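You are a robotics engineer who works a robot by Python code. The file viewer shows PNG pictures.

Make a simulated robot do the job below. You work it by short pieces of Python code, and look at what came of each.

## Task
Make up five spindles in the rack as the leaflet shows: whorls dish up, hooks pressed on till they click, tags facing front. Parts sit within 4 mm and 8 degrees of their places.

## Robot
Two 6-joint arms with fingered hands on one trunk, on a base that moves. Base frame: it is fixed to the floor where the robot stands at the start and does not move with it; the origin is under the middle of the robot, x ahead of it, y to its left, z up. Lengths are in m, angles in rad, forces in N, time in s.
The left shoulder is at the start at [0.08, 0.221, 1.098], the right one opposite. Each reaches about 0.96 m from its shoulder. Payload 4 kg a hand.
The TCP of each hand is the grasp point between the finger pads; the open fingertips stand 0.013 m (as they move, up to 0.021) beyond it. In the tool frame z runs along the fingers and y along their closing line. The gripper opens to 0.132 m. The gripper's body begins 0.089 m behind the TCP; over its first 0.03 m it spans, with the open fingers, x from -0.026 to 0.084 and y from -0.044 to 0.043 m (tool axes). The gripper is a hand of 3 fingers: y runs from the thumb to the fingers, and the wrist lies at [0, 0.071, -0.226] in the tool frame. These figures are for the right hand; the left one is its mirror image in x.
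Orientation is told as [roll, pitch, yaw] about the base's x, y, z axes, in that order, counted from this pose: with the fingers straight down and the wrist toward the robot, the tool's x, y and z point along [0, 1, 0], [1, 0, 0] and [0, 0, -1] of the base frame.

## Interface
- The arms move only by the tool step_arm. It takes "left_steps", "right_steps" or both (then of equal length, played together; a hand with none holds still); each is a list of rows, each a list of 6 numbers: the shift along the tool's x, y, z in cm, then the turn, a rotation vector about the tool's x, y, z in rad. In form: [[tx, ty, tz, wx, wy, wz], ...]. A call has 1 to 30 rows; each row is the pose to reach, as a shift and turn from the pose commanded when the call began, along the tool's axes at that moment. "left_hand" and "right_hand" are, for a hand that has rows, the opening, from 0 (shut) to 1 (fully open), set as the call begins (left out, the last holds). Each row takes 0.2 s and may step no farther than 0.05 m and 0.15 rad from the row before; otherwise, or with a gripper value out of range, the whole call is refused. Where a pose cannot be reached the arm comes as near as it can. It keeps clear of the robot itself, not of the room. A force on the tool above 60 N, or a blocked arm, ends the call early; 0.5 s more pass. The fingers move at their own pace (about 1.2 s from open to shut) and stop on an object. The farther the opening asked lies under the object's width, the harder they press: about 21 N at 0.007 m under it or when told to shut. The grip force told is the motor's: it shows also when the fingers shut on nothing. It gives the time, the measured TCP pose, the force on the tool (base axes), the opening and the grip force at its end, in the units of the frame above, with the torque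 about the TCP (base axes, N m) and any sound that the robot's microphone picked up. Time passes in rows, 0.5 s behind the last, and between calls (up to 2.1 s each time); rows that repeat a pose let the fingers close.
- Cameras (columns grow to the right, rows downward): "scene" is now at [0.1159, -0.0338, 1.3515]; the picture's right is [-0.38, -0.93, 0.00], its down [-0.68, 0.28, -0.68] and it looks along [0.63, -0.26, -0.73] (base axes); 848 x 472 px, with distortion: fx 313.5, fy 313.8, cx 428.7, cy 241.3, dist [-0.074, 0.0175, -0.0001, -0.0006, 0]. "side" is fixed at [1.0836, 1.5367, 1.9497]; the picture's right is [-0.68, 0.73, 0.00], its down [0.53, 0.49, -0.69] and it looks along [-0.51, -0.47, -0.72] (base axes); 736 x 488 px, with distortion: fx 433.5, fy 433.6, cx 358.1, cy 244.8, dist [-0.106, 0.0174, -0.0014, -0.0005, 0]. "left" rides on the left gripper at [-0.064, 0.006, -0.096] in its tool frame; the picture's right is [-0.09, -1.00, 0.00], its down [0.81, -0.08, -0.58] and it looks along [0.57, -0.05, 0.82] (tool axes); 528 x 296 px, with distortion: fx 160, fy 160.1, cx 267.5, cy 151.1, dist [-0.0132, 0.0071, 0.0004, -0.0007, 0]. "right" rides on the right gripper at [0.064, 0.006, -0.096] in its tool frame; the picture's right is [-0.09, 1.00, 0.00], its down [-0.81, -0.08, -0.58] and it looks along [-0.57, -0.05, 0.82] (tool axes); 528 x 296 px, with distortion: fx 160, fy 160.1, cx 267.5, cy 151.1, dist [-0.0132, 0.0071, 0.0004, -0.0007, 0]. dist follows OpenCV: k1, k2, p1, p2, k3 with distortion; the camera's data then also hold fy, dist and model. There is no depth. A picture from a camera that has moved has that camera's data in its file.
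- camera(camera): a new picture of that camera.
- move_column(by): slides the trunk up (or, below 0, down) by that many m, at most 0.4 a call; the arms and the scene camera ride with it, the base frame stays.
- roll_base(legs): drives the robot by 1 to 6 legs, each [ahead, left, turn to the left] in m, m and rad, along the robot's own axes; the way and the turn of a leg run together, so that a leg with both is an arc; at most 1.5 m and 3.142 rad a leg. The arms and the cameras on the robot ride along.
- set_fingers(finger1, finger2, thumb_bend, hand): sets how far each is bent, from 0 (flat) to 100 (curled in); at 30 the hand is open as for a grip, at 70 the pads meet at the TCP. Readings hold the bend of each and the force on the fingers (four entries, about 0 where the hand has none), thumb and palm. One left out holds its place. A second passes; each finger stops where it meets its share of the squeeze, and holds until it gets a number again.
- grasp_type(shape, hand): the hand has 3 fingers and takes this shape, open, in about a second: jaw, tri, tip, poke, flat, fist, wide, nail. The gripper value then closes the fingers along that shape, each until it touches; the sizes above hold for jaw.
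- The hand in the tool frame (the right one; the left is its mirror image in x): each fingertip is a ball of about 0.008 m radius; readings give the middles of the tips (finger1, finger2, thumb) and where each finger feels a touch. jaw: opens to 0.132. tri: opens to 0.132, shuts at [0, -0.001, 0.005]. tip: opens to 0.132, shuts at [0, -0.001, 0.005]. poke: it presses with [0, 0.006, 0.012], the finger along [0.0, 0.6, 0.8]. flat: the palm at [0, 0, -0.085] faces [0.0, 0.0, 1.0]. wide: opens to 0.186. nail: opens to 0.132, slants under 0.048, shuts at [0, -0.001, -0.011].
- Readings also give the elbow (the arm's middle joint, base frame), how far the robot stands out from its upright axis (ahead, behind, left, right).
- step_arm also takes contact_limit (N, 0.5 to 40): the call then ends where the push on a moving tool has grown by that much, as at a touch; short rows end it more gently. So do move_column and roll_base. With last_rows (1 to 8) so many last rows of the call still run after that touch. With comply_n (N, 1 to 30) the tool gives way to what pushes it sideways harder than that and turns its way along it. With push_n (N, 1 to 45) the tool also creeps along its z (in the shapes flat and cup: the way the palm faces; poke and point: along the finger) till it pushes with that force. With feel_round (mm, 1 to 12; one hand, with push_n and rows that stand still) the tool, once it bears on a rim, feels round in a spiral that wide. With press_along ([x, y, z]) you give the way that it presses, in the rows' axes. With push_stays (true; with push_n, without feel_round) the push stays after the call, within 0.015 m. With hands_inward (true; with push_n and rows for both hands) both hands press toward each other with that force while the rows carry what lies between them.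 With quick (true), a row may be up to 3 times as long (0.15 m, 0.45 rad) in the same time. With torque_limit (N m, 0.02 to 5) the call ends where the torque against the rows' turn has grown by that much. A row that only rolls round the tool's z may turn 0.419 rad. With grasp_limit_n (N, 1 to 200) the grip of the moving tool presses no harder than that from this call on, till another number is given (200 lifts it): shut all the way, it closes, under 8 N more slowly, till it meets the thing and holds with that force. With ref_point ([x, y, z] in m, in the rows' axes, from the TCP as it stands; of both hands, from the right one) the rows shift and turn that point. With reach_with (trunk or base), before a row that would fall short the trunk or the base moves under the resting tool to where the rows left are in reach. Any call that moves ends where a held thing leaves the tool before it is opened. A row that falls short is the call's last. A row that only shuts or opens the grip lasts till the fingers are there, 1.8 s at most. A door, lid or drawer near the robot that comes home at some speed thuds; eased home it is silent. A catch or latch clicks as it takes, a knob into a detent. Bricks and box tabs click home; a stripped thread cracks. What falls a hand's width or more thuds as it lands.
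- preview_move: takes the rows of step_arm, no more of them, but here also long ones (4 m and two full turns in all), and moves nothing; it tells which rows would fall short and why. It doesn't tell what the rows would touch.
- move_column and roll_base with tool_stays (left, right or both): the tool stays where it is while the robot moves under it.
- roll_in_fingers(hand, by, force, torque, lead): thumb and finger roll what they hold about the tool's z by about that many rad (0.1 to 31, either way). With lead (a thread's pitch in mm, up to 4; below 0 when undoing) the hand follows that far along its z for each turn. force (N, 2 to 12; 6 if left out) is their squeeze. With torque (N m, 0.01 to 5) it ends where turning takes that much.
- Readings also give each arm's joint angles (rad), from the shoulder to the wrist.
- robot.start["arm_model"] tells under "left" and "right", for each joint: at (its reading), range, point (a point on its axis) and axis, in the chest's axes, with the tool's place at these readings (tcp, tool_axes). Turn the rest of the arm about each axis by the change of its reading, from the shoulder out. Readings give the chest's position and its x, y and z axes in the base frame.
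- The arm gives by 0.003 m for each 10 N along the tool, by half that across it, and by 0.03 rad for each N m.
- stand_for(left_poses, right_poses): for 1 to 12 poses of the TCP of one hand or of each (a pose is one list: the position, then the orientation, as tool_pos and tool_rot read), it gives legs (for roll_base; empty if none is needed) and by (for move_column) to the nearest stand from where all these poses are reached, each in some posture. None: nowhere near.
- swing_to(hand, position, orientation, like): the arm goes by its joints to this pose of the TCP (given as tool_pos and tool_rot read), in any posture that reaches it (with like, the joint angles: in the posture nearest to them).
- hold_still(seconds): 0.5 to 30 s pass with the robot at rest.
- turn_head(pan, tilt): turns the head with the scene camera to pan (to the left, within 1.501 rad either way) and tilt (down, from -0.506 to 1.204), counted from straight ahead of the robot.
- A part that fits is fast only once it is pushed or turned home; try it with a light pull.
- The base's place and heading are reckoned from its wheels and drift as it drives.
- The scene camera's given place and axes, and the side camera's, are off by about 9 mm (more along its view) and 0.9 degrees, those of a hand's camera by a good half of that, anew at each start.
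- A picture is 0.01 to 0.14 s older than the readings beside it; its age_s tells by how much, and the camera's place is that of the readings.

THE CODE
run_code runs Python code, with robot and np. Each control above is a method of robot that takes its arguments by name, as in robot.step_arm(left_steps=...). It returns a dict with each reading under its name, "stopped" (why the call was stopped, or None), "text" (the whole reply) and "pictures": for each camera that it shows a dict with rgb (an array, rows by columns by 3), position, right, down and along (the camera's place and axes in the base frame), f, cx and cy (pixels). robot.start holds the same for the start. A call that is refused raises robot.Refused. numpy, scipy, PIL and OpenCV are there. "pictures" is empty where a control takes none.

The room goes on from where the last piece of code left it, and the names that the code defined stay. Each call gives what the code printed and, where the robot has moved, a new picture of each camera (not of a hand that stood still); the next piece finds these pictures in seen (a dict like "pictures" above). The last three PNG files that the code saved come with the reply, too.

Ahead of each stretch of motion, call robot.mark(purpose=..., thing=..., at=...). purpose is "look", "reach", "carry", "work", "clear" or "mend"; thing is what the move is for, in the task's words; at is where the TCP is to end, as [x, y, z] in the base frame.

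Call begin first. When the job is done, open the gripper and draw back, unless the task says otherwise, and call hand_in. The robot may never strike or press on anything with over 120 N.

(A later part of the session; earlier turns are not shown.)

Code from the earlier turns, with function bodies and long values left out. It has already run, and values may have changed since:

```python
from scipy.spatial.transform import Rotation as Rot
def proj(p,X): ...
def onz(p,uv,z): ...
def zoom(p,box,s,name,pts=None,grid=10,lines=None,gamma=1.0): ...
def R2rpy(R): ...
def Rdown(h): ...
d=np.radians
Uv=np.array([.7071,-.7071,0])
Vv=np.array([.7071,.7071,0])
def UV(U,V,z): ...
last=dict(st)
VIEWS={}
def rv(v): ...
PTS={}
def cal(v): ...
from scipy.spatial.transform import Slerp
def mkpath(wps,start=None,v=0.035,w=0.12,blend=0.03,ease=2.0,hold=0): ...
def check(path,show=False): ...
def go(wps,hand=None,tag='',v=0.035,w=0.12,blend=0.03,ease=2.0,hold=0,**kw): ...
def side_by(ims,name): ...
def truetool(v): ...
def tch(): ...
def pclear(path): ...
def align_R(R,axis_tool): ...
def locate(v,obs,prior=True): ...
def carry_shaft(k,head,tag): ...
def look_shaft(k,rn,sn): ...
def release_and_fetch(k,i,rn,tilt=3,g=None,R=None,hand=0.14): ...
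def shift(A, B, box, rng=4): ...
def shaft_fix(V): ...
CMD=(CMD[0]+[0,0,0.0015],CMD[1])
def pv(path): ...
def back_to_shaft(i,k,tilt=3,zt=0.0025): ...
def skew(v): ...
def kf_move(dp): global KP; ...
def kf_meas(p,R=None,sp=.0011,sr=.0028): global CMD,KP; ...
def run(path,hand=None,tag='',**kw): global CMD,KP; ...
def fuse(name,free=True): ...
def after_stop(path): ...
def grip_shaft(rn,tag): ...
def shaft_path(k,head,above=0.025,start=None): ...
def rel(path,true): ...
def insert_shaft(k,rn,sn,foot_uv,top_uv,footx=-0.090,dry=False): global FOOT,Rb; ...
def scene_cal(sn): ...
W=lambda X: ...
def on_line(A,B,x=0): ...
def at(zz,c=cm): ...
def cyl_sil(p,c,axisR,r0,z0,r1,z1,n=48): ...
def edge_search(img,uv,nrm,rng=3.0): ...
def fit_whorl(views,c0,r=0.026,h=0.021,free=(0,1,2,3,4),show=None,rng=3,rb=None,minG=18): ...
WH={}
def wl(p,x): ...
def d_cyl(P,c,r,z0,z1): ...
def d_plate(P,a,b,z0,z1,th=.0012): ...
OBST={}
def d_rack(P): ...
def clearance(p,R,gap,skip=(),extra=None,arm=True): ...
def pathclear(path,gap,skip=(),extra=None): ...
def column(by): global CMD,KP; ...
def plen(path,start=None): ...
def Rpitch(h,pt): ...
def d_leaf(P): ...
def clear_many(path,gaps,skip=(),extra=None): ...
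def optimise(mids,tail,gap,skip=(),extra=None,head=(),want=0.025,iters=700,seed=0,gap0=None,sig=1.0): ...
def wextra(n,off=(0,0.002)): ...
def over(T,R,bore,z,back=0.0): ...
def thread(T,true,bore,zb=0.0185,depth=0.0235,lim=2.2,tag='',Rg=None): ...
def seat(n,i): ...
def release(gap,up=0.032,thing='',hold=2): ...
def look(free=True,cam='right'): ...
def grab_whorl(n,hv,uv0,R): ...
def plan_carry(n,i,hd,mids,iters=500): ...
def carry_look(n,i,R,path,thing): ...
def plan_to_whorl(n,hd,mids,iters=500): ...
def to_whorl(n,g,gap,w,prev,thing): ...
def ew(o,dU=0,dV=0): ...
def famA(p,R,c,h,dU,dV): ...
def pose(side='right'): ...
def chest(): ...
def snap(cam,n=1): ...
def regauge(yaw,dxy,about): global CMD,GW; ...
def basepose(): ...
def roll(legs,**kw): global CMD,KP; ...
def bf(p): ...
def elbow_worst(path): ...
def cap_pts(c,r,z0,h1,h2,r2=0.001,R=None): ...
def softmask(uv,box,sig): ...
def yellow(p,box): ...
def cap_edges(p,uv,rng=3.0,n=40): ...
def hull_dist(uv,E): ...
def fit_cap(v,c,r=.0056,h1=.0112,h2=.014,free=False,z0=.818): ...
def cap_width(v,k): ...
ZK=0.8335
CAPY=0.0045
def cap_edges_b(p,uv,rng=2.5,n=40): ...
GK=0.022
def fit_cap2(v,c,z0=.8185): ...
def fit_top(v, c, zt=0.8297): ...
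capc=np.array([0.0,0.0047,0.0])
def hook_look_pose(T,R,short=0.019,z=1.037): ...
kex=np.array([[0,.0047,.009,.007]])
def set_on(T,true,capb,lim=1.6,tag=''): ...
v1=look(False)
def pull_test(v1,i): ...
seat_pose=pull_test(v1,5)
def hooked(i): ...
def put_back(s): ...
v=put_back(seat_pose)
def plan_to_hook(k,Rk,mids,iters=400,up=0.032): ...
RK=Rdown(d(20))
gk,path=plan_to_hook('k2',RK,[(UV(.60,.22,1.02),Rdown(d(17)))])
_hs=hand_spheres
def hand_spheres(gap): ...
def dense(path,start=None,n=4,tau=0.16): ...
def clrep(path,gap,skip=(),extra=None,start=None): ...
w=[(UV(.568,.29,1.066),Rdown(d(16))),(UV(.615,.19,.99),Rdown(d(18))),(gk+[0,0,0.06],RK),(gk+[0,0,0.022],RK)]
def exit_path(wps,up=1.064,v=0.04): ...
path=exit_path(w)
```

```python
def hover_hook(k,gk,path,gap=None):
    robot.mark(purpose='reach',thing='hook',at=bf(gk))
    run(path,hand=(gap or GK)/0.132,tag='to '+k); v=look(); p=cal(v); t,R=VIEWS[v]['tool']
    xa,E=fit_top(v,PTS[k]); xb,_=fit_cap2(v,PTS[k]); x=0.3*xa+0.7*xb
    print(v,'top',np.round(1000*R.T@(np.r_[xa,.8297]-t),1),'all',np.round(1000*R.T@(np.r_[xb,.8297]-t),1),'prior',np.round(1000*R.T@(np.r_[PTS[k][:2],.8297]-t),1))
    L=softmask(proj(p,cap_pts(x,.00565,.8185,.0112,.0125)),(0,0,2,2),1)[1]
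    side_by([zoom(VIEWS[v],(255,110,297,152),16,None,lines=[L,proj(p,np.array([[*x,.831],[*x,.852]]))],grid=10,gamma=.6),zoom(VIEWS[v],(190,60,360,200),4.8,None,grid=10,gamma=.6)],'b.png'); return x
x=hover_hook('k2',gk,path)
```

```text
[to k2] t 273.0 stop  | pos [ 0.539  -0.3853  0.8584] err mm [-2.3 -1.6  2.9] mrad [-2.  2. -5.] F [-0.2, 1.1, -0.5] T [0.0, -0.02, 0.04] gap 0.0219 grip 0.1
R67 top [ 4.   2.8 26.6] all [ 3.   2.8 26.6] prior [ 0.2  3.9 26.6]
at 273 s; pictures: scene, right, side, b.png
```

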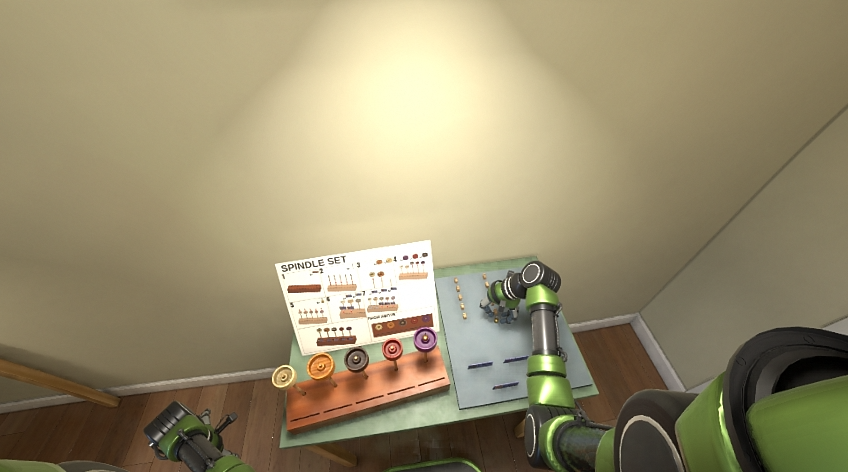

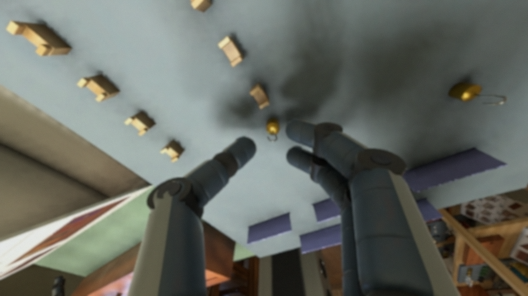

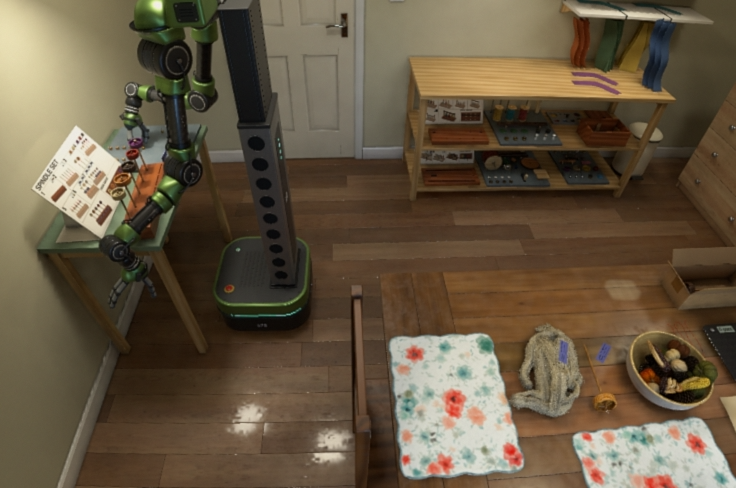

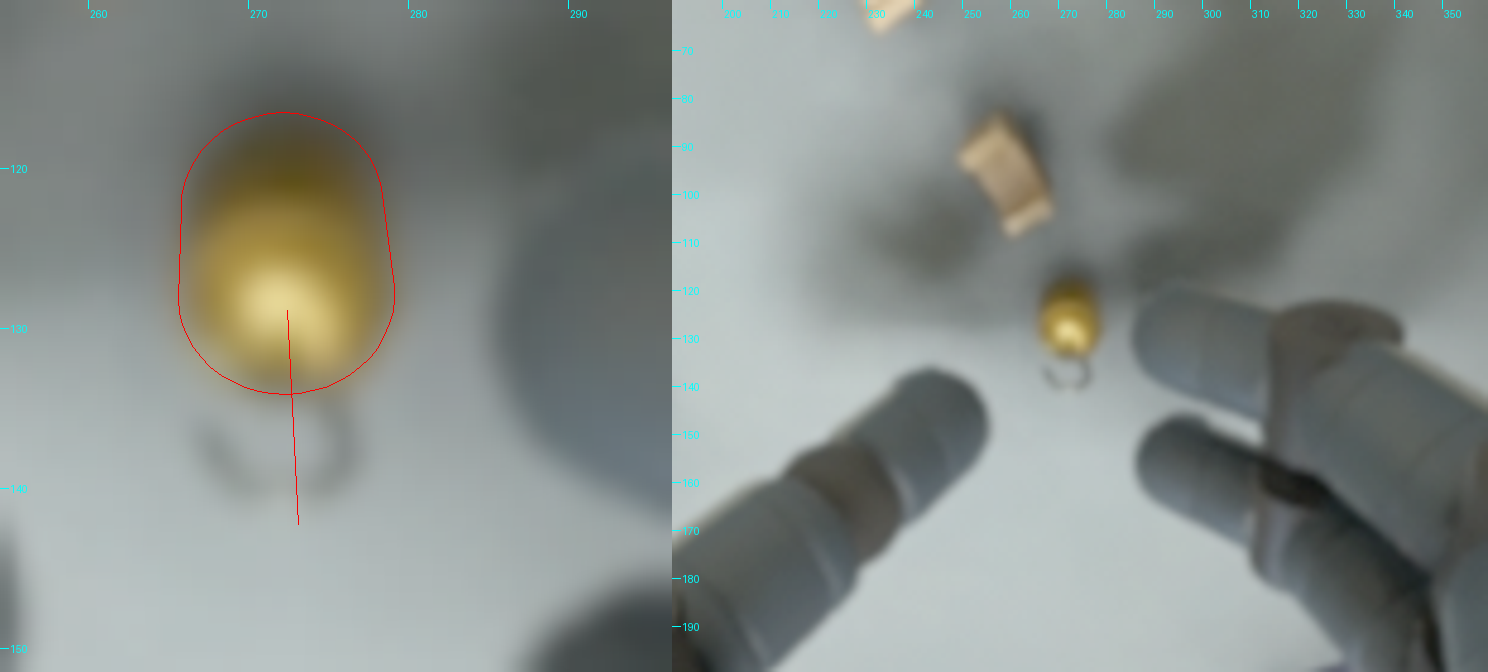

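```python
def down_hook(k,x,Rk):
    gk=np.r_[x[:2],ZK]-Rk@[0,CAPY,0]; z0=CMD[0][2]-ZK
    path=[(gk+[0,0,z],Rk) for z in [z for z in (0.028,0.023,0.018,0.013) if z<z0-.003]+[0.008,0.004,0.002,0.0005,-0.001,-0.002,-0.003,-0.004,-0.005,-0.006,-0.007]]
    r=run(path,contact_limit=1.8,tag='down '+k); tch(); v=look(False); p=cal(v); t,R=VIEWS[v]['tool']; z0=t[2]-0.014
    xa,E=fit_top(v,x,zt=z0+.0112); xb,_=fit_cap2(v,x,z0=z0); xx=.3*xa+.7*xb; e=R.T@(np.r_[xx,z0+.0112]-t); print(v,'cap in tool',np.round(1000*e,1),'(k1 read 3.45, 4.3 when it was 3.2 off)')
    L=softmask(proj(p,cap_pts(xx,.00565,z0,.0112,.0125)),(0,0,2,2),1)[1]
    return v,e,zoom(VIEWS[v],(255,122,295,172),14,None,lines=[L],grid=5,gamma=.6)
def nest(k,e,im):
    dx=np.array([e[0]-0.0003,e[1]-CAPY,0.0003]); q=CMD[0]+CMD[1]@dx
    r=run([(q,CMD[1])]*8,hand=0.003,grasp_limit_n=3,tag='nest '+k); tch(); print(last['right_bend'])
    v=look(False); side_by([im,zoom(VIEWS[v],(255,122,295,172),14,None,grid=5,gamma=.6)],'a.png'); return v
v,e,im=down_hook('k2',x-0.0003*RK[:2,0],RK)
if np.hypot(e[0],e[1]-CAPY)<0.0025 and abs(CMD[0][2]-.8325)<.003: ref_k=nest('k2',e,im)
else: im.save('a.png')
```

```text
[down k2] t 275.5 stop stopped in row 10 (right hand): the force on the tool change | pos [ 0.543  -0.3878  0.8336] err mm [-0.3 -1.7  7.1] mrad [-2.  2. -5.] F [0.2, 0.1, -0.3] T [0.0, -0.03, 0.01] gap 0.0223 grip 0.0
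touch None tips [[0.013, 0.0192, 0.0045], [-0.0124, 0.0192, 0.0046], [0.0003, -0.0205, 0.0038]] ff [0.0, 0.0, 0.0, 0.0, 0.0, 0.0] gap 0.0223 grip 0.0
R68 cap in tool [-1.3  6.5  2.8] (k1 read 3.45, 4.3 when it was 3.2 off)
[nest k2] t 277.2 stop  | pos [ 0.5403 -0.3857  0.8342] err mm [-0.6 -0.4  0.9] mrad [-1.  1. -5.] F [-0.1, 0.4, 2.9] T [0.02, 0.03, -0.02] gap 0.0001 grip 3.5
touch [[0.0062, 0.0046, 0.0058], [-0.0058, 0.0051, 0.0069], [-0.0012, -0.0065, 0.009]] tips [[0.0125, 0.0081, 0.0057], [-0.0124, 0.0067, 0.0059], [0.0006, -0.0093, 0.0038]] ff [1.9, 2.0, 0.1, 0.0, 5.3, 0.0] gap 0.0001 grip 3.5
[70.0, 70.0, 70.0]
at 277 s; pictures: scene, right, side, a.png
```

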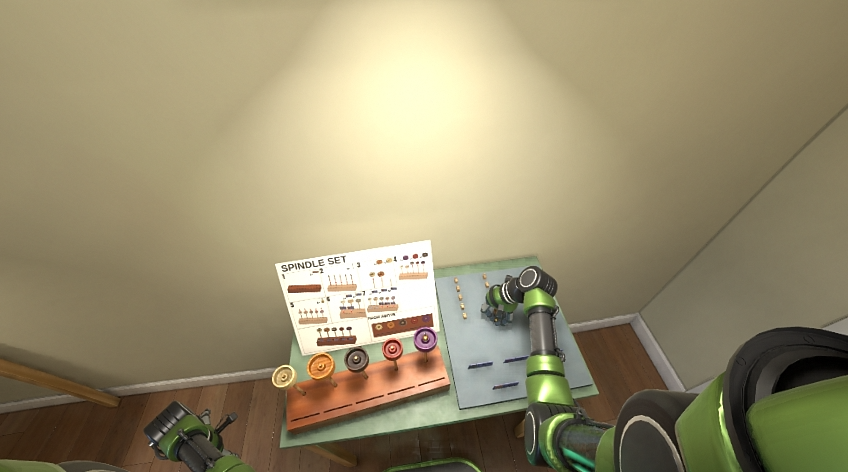

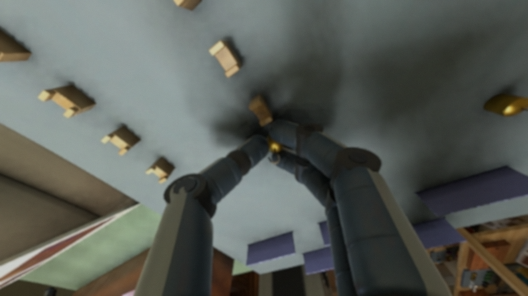

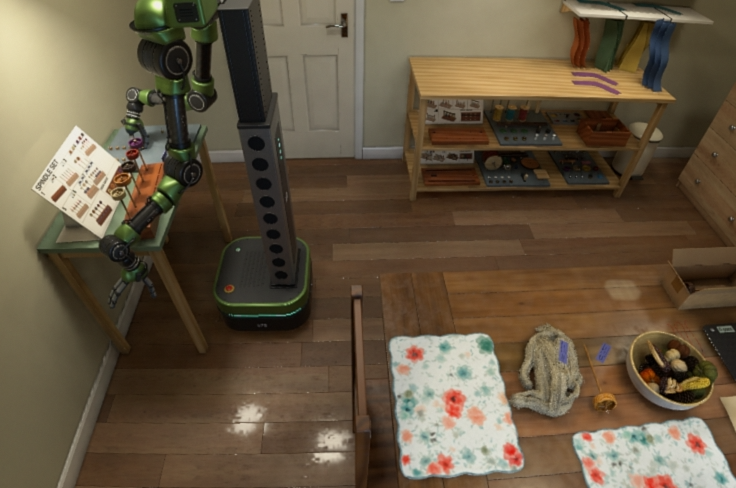

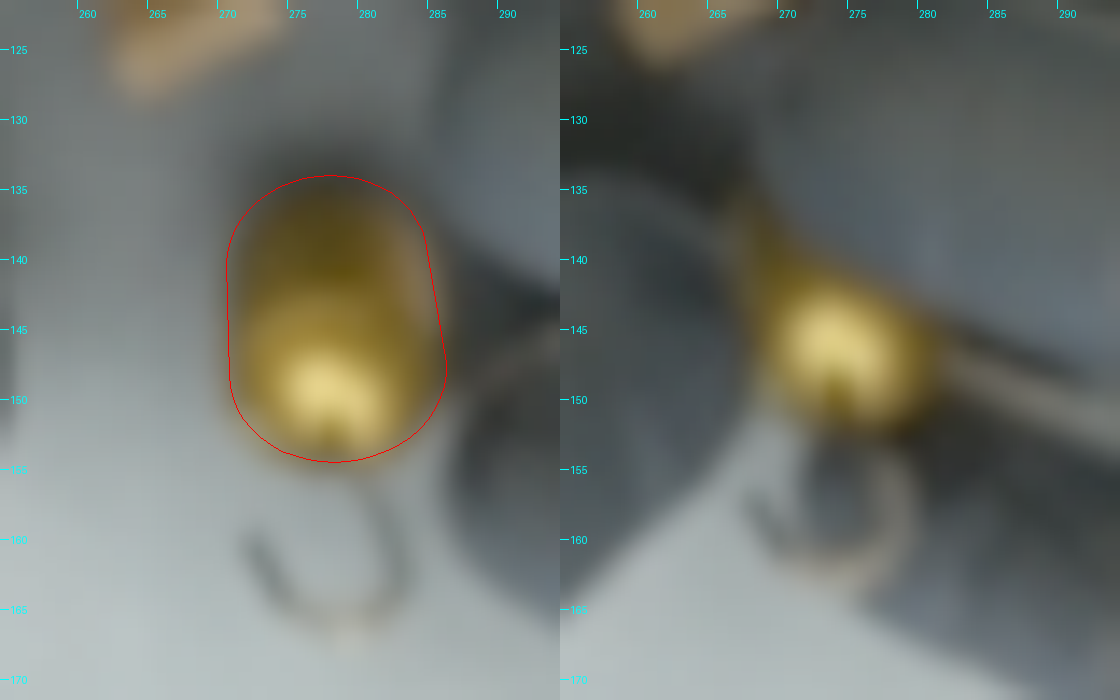

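```python
OBST.pop('k2'); print(ref_k,CMD[0])
def hook_look_pose(T,R,short=0.020,z=1.038):
    q=np.array(T)-R@(capc+[0.003,-short,0]); q[2]=z; return q
def plan_hook_carry(i,hd,mids,iters=500):
    R=Rdown(d(hd)); A=hook_look_pose(PTS['h%d'%i],R)
    w=optimise(mids,[(A,R)],0.003,extra=kex,head=[(CMD[0]+[0,0,0.045],CMD[1])],want=0.03,iters=iters)
    for a in w: print(np.round([a[0]@Uv,a[0]@Vv,a[0][2]],3),np.round(np.degrees(R2rpy(a[1])),1))
    path=[(CMD[0]+[0,0,.003],CMD[1])]; path=path+mkpath(w,start=path[0],v=0.038,w=0.12,blend=0.05,ease=2.5,hold=2)
    clrep(path,.003,extra=kex); return R,path
Rh,path=plan_hook_carry(1,42,[(UV(.62,.30,1.05),Rdown(d(25))),(UV(.53,.56,1.06),Rdown(d(38)))]); print(pv(path))
```

```text
R69 [ 0.5409 -0.3853  0.8333]
cost 0.834 len 0.723
[0.655 0.11  0.878] [   0.    0. -160.]
[0.625 0.344 1.033] [   0.7   -0.3 -154.1]
[0.535 0.573 1.054] [   0.6   -0.7 -147.2]
[0.491 0.651 1.038] [   0.    0. -138.]
4c11 4c11 4c11 11c11 31c11 58c11 64leaf 65leaf 56wP 37wP 28wP 25wP 25wP 26wR 26wR 25wW 26wW 24S2 20wC 16wM 15S1 15S1 15S1 | margin 0.30 elbow -0.101 rows 23
every row is in reach
at 277 s; pictures: scene, side
```

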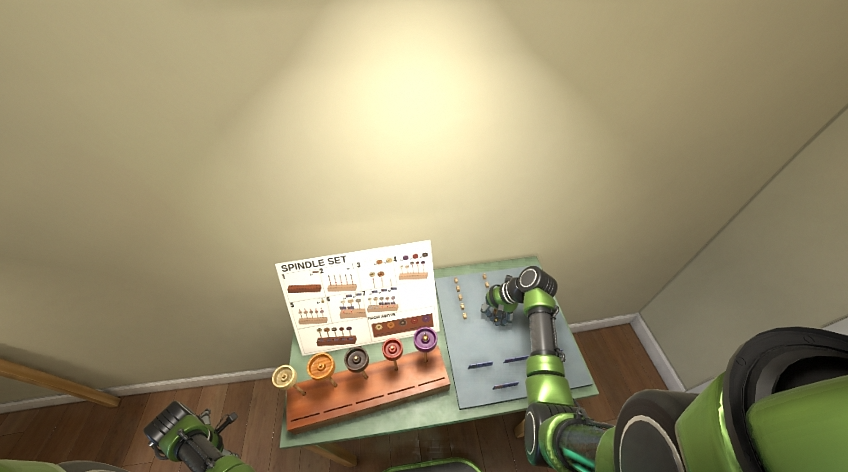

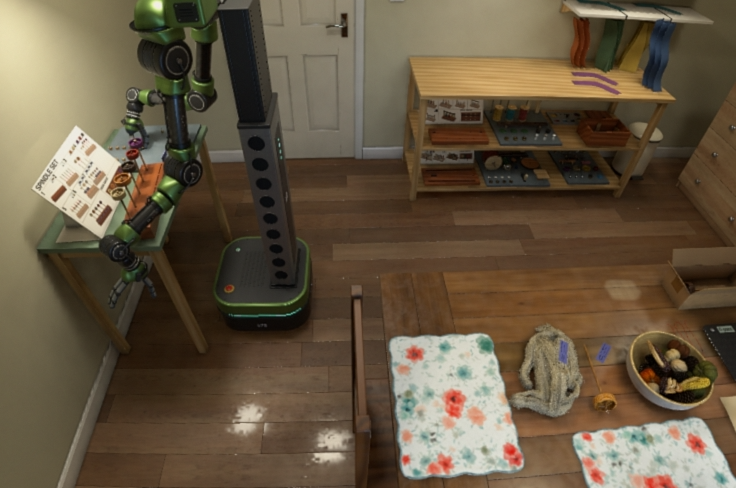

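```python
def carry_hook(k,i,path,trial=True):
    robot.mark(purpose='carry',thing='hook',at=bf(np.r_[PTS['h%d'%i][:2],1.015]))
    if trial:
        run([(CMD[0]+[0,0,z],CMD[1]) for z in (0.0015,0.004)],tag='lift'); tch(); ff=last['right_finger forces']
        if min(ff[0],ff[1])<0.7 or ff[4]<1.3: print('weak grip'); return None
        path=[a for a in path if a[0][2]>CMD[0][2]+.002]
    run(path,tag='carry '+k); tch(); v=look(); p=cal(v)
    names=[k for k in PTS if k[0] in 'hlr']; P=proj(p,np.array([np.r_[PTS['h%d'%i][:2],1.009]]+[PTS[k] for k in names])); print(v,P[0],{k:np.round(q,1).tolist() for k,q in zip(names,P[1:]) if 0<q[0]<528 and 0<q[1]<140})
    c=P[0].astype(int)
    side_by([zoom(VIEWS[ref_k],(258,130,292,172),14,None,grid=5,gamma=.6),zoom(VIEWS[v],(258,130,292,172),14,None,grid=5,gamma=.6),zoom(VIEWS[v],(c[0]-16,c[1]-22,c[0]+18,c[1]+14),16,None,grid=5,gamma=.7)],'a.png')
    zoom(VIEWS[v],(180,20,400,180),6,'b.png',pts=P,grid=10,gamma=.7); return v
v=carry_hook('k2',1,path)
```

```text
[lift] t 278.0 stop  | pos [ 0.5402 -0.3861  0.837 ] err mm [-0.7 -0.8 -0.3] mrad [-2.  2. -5.] F [-0.2, -0.3, -0.7] T [-0.03, 0.0, 0.01] gap 0.0001 grip 3.6
touch [[0.0061, 0.0048, 0.0062], [-0.0046, 0.0055, 0.0062], [0.001, -0.0031, 0.0064]] tips [[0.0125, 0.0081, 0.0057], [-0.0124, 0.0067, 0.0059], [0.0006, -0.0093, 0.0038]] ff [1.9, 2.0, 0.0, 0.0, 3.3, 0.0] gap 0.0001 grip 3.6
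[carry k2] t 282.5 stop  | pos [0.807  0.1134 1.0357] err mm [-0.5  0.  -2.3] mrad [-3.  5. -2.] F [-0.4, -0.5, -0.8] T [-0.02, -0.04, -0.02] gap 0.0001 grip 2.5
touch [[0.0061, 0.0055, 0.0075], [-0.004, 0.0048, 0.0064], [0.0003, -0.0027, 0.0067]] tips [[0.0125, 0.0081, 0.0057], [-0.0124, 0.0067, 0.0059], [0.0006, -0.0093, 0.0038]] ff [1.8, 1.9, 0.0, 0.0, 3.0, 0.0] gap 0.0001 grip 2.5
R70 [251.2387 129.5286] {'h1': [259.1, 87.0], 'h2': [310.2, 71.0], 'h3': [367.0, 53.2], 'h4': [431.6, 32.6], 'h5': [510.8, 5.8], 'rBL': [223.5, 74.3], 'rFL': [249.1, 134.3], 'rFR': [519.1, 61.7], 'l1L': [250.2, 124.7], 'l1R': [288.8, 113.9], 'l2L': [294.3, 112.5], 'l2R': [336.5, 100.9], 'l3L': [342.4, 99.1], 'l3R': [389.1, 86.1], 'l4L': [395.4, 84.4], 'l4R': [447.9, 69.8], 'l5L': [454.9, 67.9], 'l5R': [519.2, 49.4]}
at 282 s; pictures: scene, right, side, a.png, b.png
```

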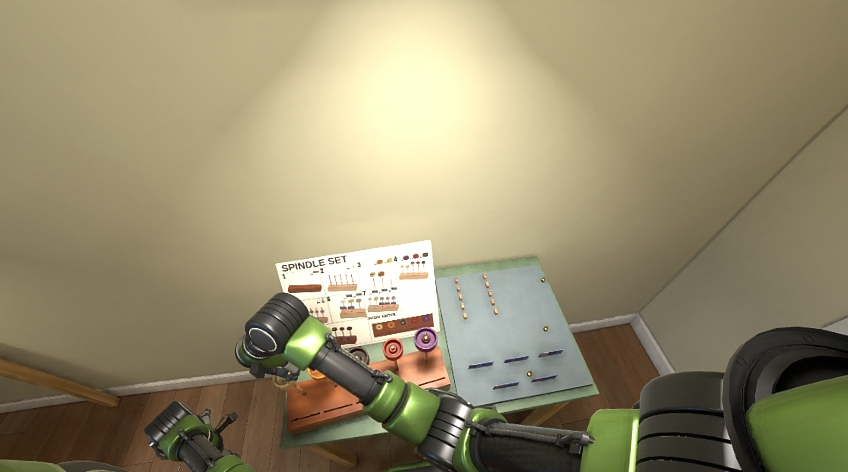

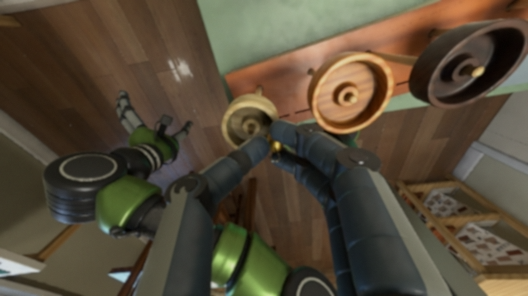

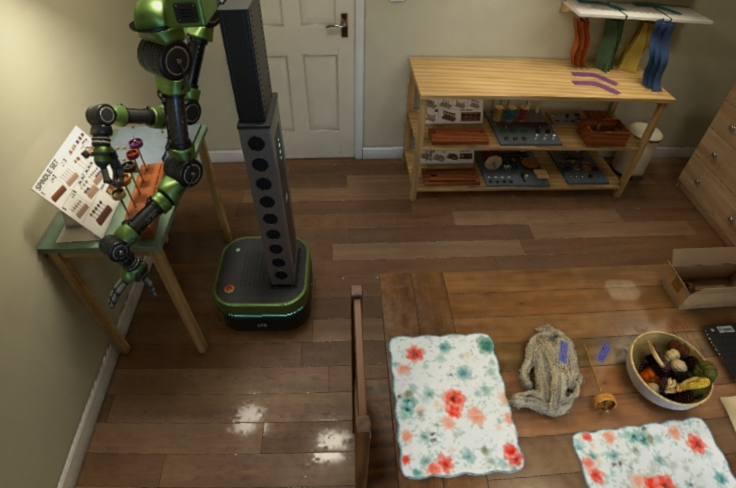

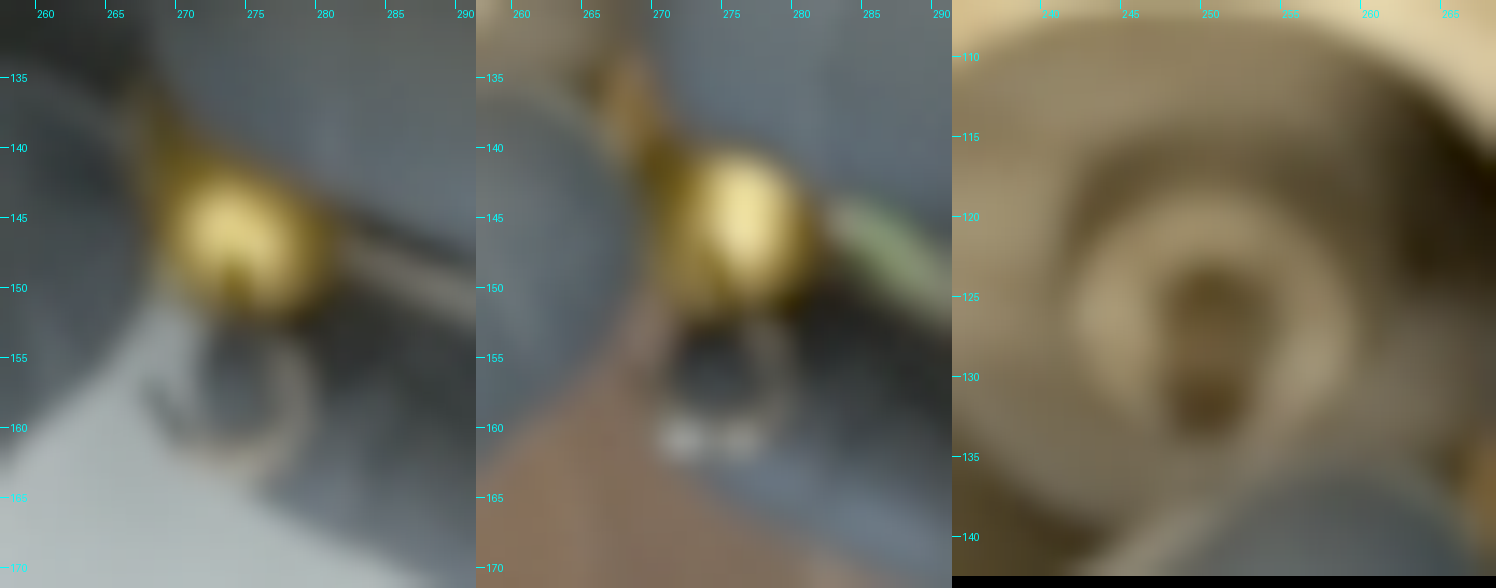

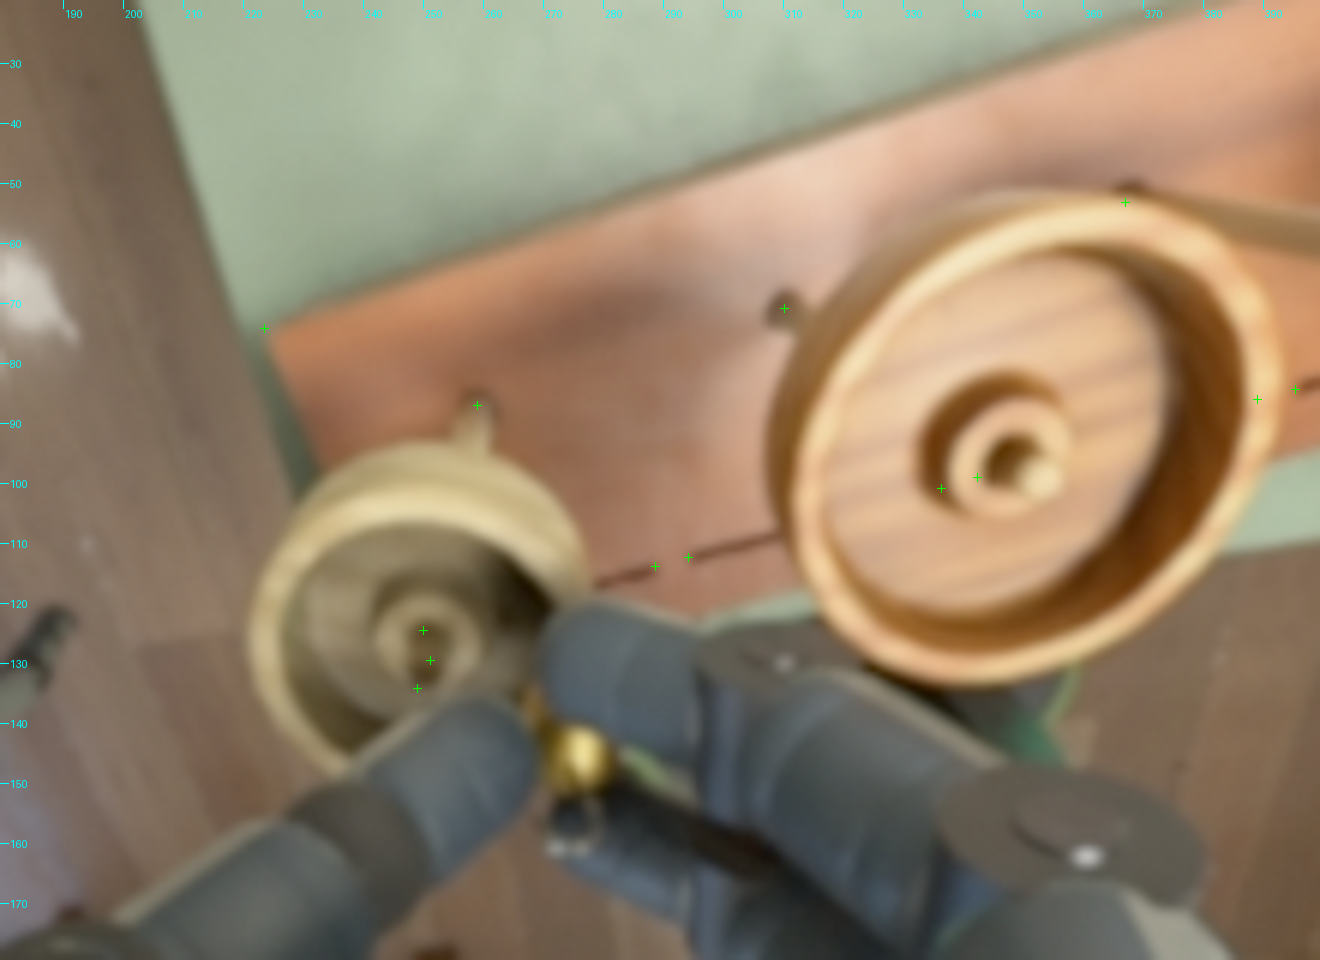

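```python
locate(v,{'rBL':((223.4,74.6),0.8),'h1':((259.3,87.2),0.9),'h2':((310.3,71.3),0.7),'l1R':((288.9,114.0),0.7),'l2L':((294.4,112.6),0.7),'l4L':((395.3,84.3),0.8)})
t,R=truetool(v); T=onz(cal(v),(250.4,131.0),1.009); print(T,onz(cal(v),(250.7,126.3),1.001),'tip in tool',R.T@(T-t))
def set_on(T,true,capb,lim=1.8,tag=''):
    t,R=true; pre=np.array(T)-R@capb+[0,0,0.003]
    go(rel([(pre+[0,0,0.003],R),(pre,R)],true),v=0.014,blend=0.004,ease=1.2,hold=0,tag=tag+' over'); s=CMD
    r=run([(s[0]-[0,0,z],s[1]) for z in (0.0015,0.003,0.0045,0.006,0.008,0.010,0.0115,0.013,0.0145,0.016)],contact_limit=lim,tag=tag+' on'); print('  went',np.round(1000*(s[0][2]-CMD[0][2]-0.003),1),'mm past the tip'); tch(); return r
r=set_on(T,(t,R),np.array([0.0002,0.0042,0.0150]),tag='k2')
v1=look(False)
side_by([zoom(VIEWS[v],(255,125,295,175),14,None,grid=5,gamma=.6),zoom(VIEWS[v1],(255,125,295,175),14,None,grid=5,gamma=.6)],'a.png')
zoom(VIEWS[v1],(215,90,335,190),8,'b.png',grid=10,gamma=.7)
```

```text
res [[0.2, -0.1], [-0.2, -0.0], [-0.1, -0.2], [-0.1, 0.0], [-0.1, -0.0], [0.1, 0.2]] true-cmd mm [ 0.2 -0.1  0. ] mrad [-0.1  0.  -0.1]
[0.821  0.1228 1.009 ] [0.8216 0.1227 1.001 ] tip in tool [ 0.002  -0.0161  0.0273]
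[k2 over] t 283.4 stop  | pos [0.8234 0.1234 1.0264] err mm [-0.3 -2.5 -0.6] mrad [-0.  1. -0.] F [-0.8, 0.1, -1.0] T [0.02, 0.0, 0.02] gap 0.0001 grip 3.1
[k2 on] t 285.5 stop stopped in row 8 (right hand): the force on the tool changed | pos [0.825  0.1245 1.0162] err mm [ 1.3 -1.1  5.4] mrad [-0.  1. -0.] F [0.2, -0.2, 0.6] T [-0.01, 0.04, 0.0] gap 0.0001 grip 2.9
    ['heard: snap']
  went 7.6 mm past the tip
touch [[0.0056, 0.0047, 0.0066], [-0.0066, 0.0043, 0.0061], [0.0001, -0.0031, 0.0067]] tips [[0.0125, 0.0081, 0.0057], [-0.0124, 0.0067, 0.0059], [0.0006, -0.0093, 0.0038]] ff [2.4, 2.1, 0.1, 0.1, 3.0, 0.0] gap 0.0001 grip 2.9
at 286 s; pictures: scene, right, side, a.png, b.png
```

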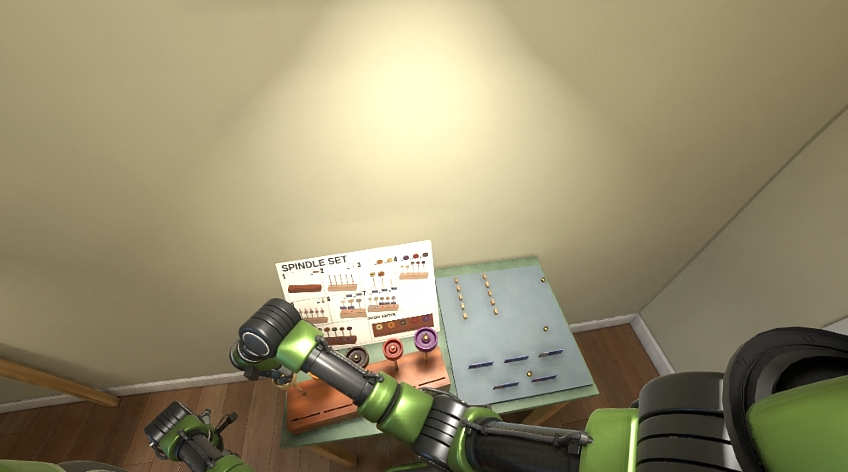

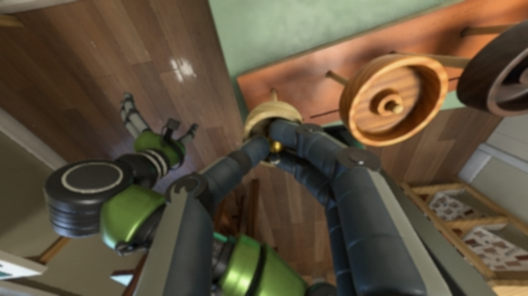

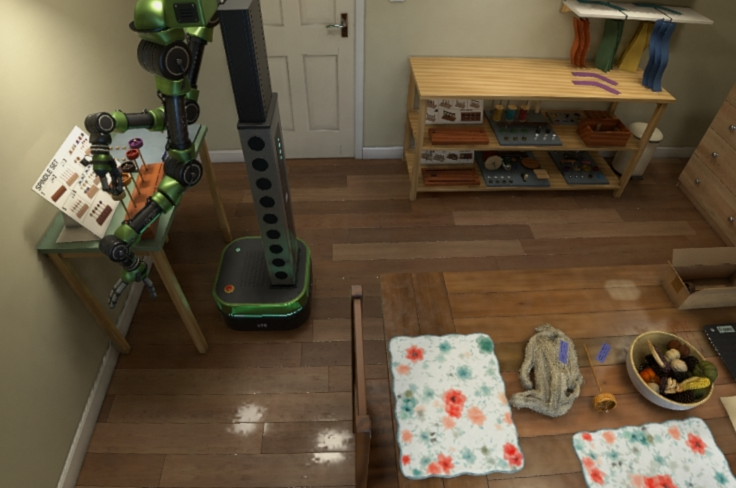

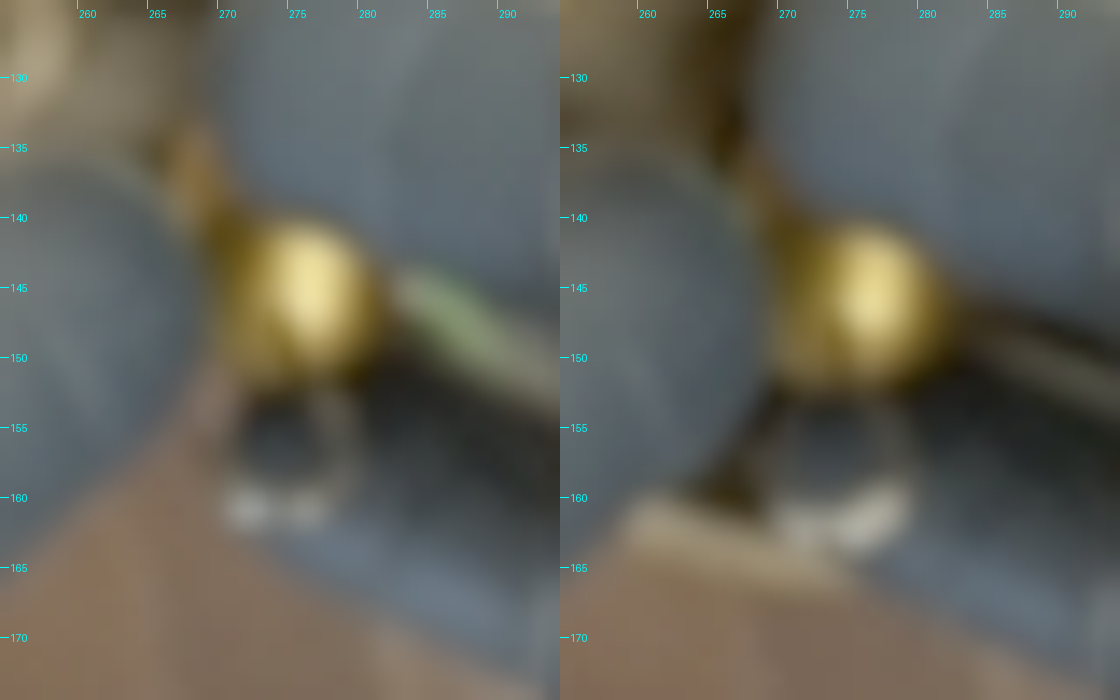

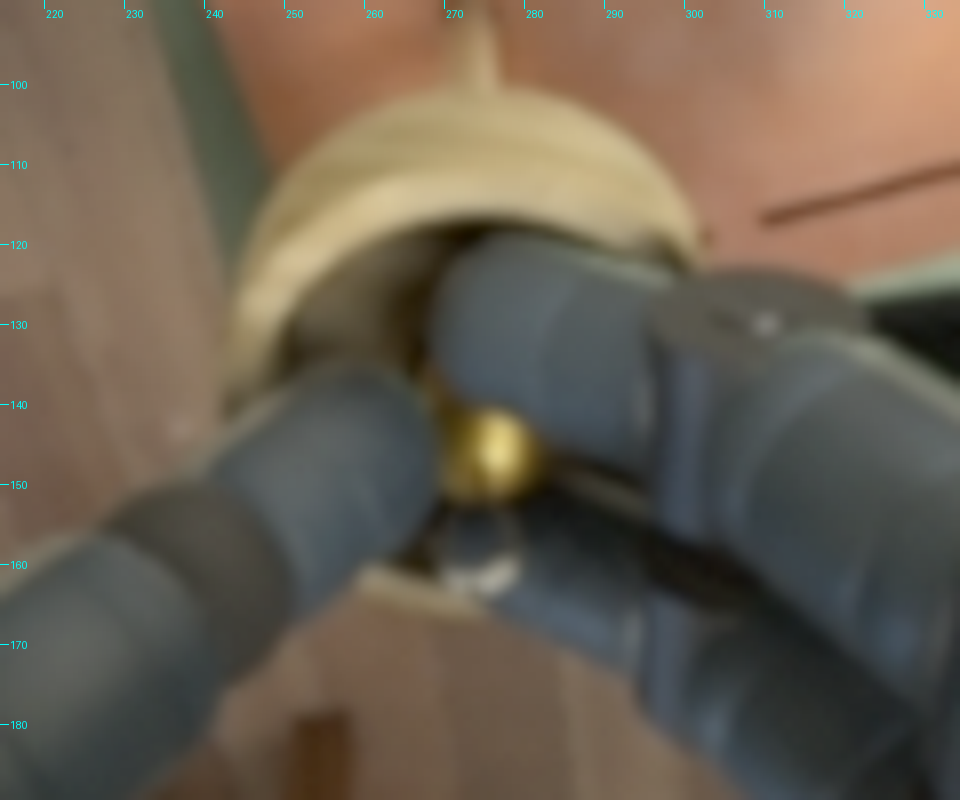

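```python
def pull_and_free(v1,i):
    s=CMD; robot.mark(purpose='work',thing='hook',at=bf(s[0]+[0,0,.004]))
    run([(s[0]+[0,0,z],s[1]) for z in (0.002,0.004)],tag='pull'); tch(); v2=look()
    sh=shift(VIEWS[v1],VIEWS[v2],(256,104,292,119)); print('whorl shift px',sh,'(about -3.3 in v if it stayed behind)')
    ims=[zoom(VIEWS[v1],(230,88,320,175),5.5,None,grid=10,gamma=.7),zoom(VIEWS[v2],(230,88,320,175),5.5,None,grid=10,gamma=.7)]
    ok=abs(sh[1])<1.2
    if ok:
        v3=put_back(s); hooked(i); ims.append(zoom(VIEWS[v3],(230,88,320,175),5.5,None,grid=10,gamma=.7))
    side_by(ims,'b.png'); return ok
ok=pull_and_free(v1,1)
def plan_to_hook(k,Rk,first,mids,iters=400,gap=GK,hover=0.022):
    global CMD
    gk=np.r_[PTS[k][:2],ZK]-Rk@[0,CAPY,0]; keep=CMD
    try:
        CMD=first; w=optimise(mids,[(gk+[0,0,0.065],Rk),(gk+[0,0,hover],Rk)],gap,skip=(k,),want=0.03,iters=iters)
    finally: CMD=keep
    w=[first]+w
    for a in w: print(np.round([a[0]@Uv,a[0]@Vv,a[0][2]],3),np.round(np.degrees(R2rpy(a[1])),1))
    path=exit_path(w,v=0.043); path=path+[path[-1]]; clrep(path,gap,skip=(k,)); return gk,path
if ok:
    RK=Rdown(d(10)); gk,path=plan_to_hook('k4',RK,(UV(.515,.61,1.066),Rdown(d(38))),[(UV(.60,.33,1.05),Rdown(d(24)))]); print(pv(path))
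```

```text
[pull] t 286.3 stop  | pos [0.8235 0.1254 1.019 ] err mm [-0.2 -0.2 -1.2] mrad [-2. -0. -0.] F [-0.1, -0.6, -1.0] T [-0.02, 0.02, -0.01] gap 0.0001 grip 2.8
touch [[0.0069, 0.0049, 0.0069], [-0.0056, 0.0049, 0.0077], [-0.0003, -0.003, 0.0061]] tips [[0.0125, 0.0081, 0.0057], [-0.0124, 0.0067, 0.0059], [0.0006, -0.0093, 0.0038]] ff [2.1, 2.0, 0.0, 0.1, 2.7, 0.0] gap 0.0001 grip 2.8
whorl shift px [-0.0258 -0.3096] (about -3.3 in v if it stayed behind)
[back] t 287.0 stop  | pos [0.823  0.126  1.0161] err mm [-0.8  0.2  0.6] mrad [-2. -0. -0.] F [-0.4, 0.8, -0.8] T [0.02, 0.01, 0.02] gap 0.0001 grip 2.9
[let go] t 289.2 stop  | pos [0.8233 0.1239 1.0295] err mm [-0.4 -1.9  1.8] mrad [-2. -0. -0.] F [0.0, -0.6, -0.5] T [0.03, 0.01, 0.02] gap 0.0105 grip 0.0
touch None tips [[0.0117, 0.0118, 0.004], [-0.012, 0.0118, 0.0049], [-0.0007, -0.0121, 0.0033]] ff [0.0, 0.0, 0.1, 0.1, 0.1, 0.0] gap 0.0105 grip 0.0
cost 0.807 len 0.807
[0.515 0.61  1.066] [   0.    0. -142.]
[0.605 0.365 1.06 ] [  -0.4   -0.9 -157.5]
[ 0.606 -0.033  0.899] [   0.    0. -170.]
[ 0.606 -0.033  0.856] [   0.    0. -170.]
0K1 0K1 0K1 2K1 8K1 11K1 13K1 38K1 40S3 40S3 40wR 30K5 23K5 21K5 27wP 39wP 59wP 81wP 107wP 105tP 93tP 80tM 65tM 47tM 43tM 43tM 43tM | margin 0.27 elbow -0.089 rows 27
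every row is in reach
at 289 s; pictures: scene, right, side, b.png
```

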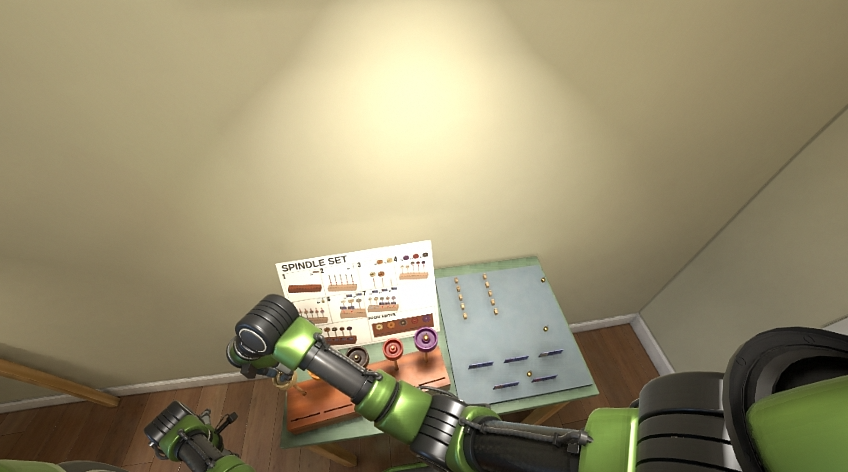

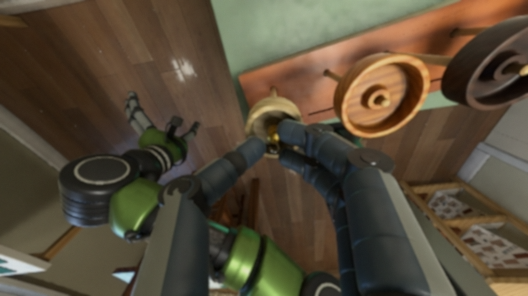

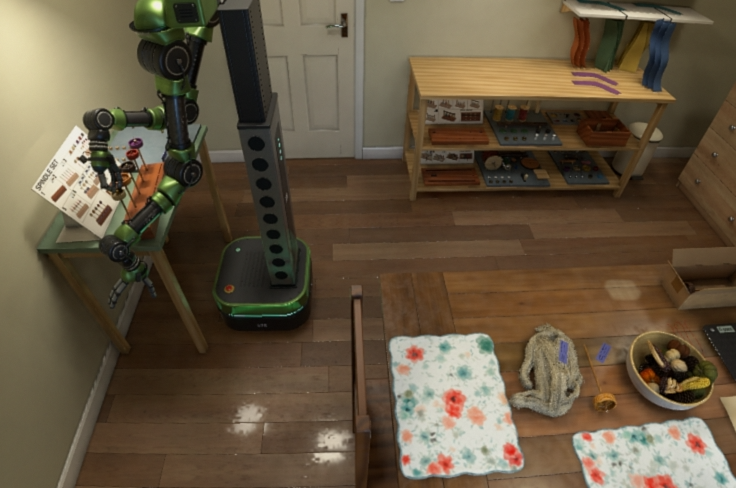

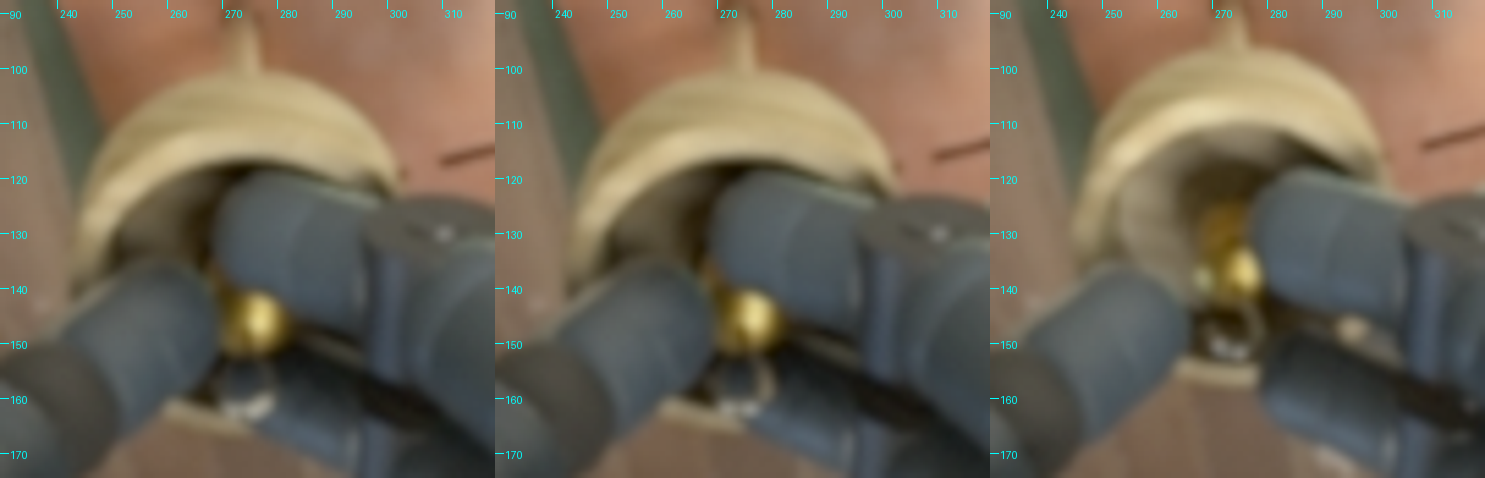

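```python
x=hover_hook('k4',gk,path)
```

```text
[to k4] t 295.5 stop  | pos [ 0.4041 -0.4487  0.8559] err mm [-1.3  2.8  0.4] mrad [ 2.  4. -1.] F [-0.3, -0.3, -0.1] T [-0.02, -0.02, 0.02] gap 0.0223 grip 0.0
R74 top [ 4.6  5.1 25.9] all [ 3.7  5.2 25.9] prior [ 1.   4.2 25.9]
at 295 s; pictures: scene, right, side, b.png
```

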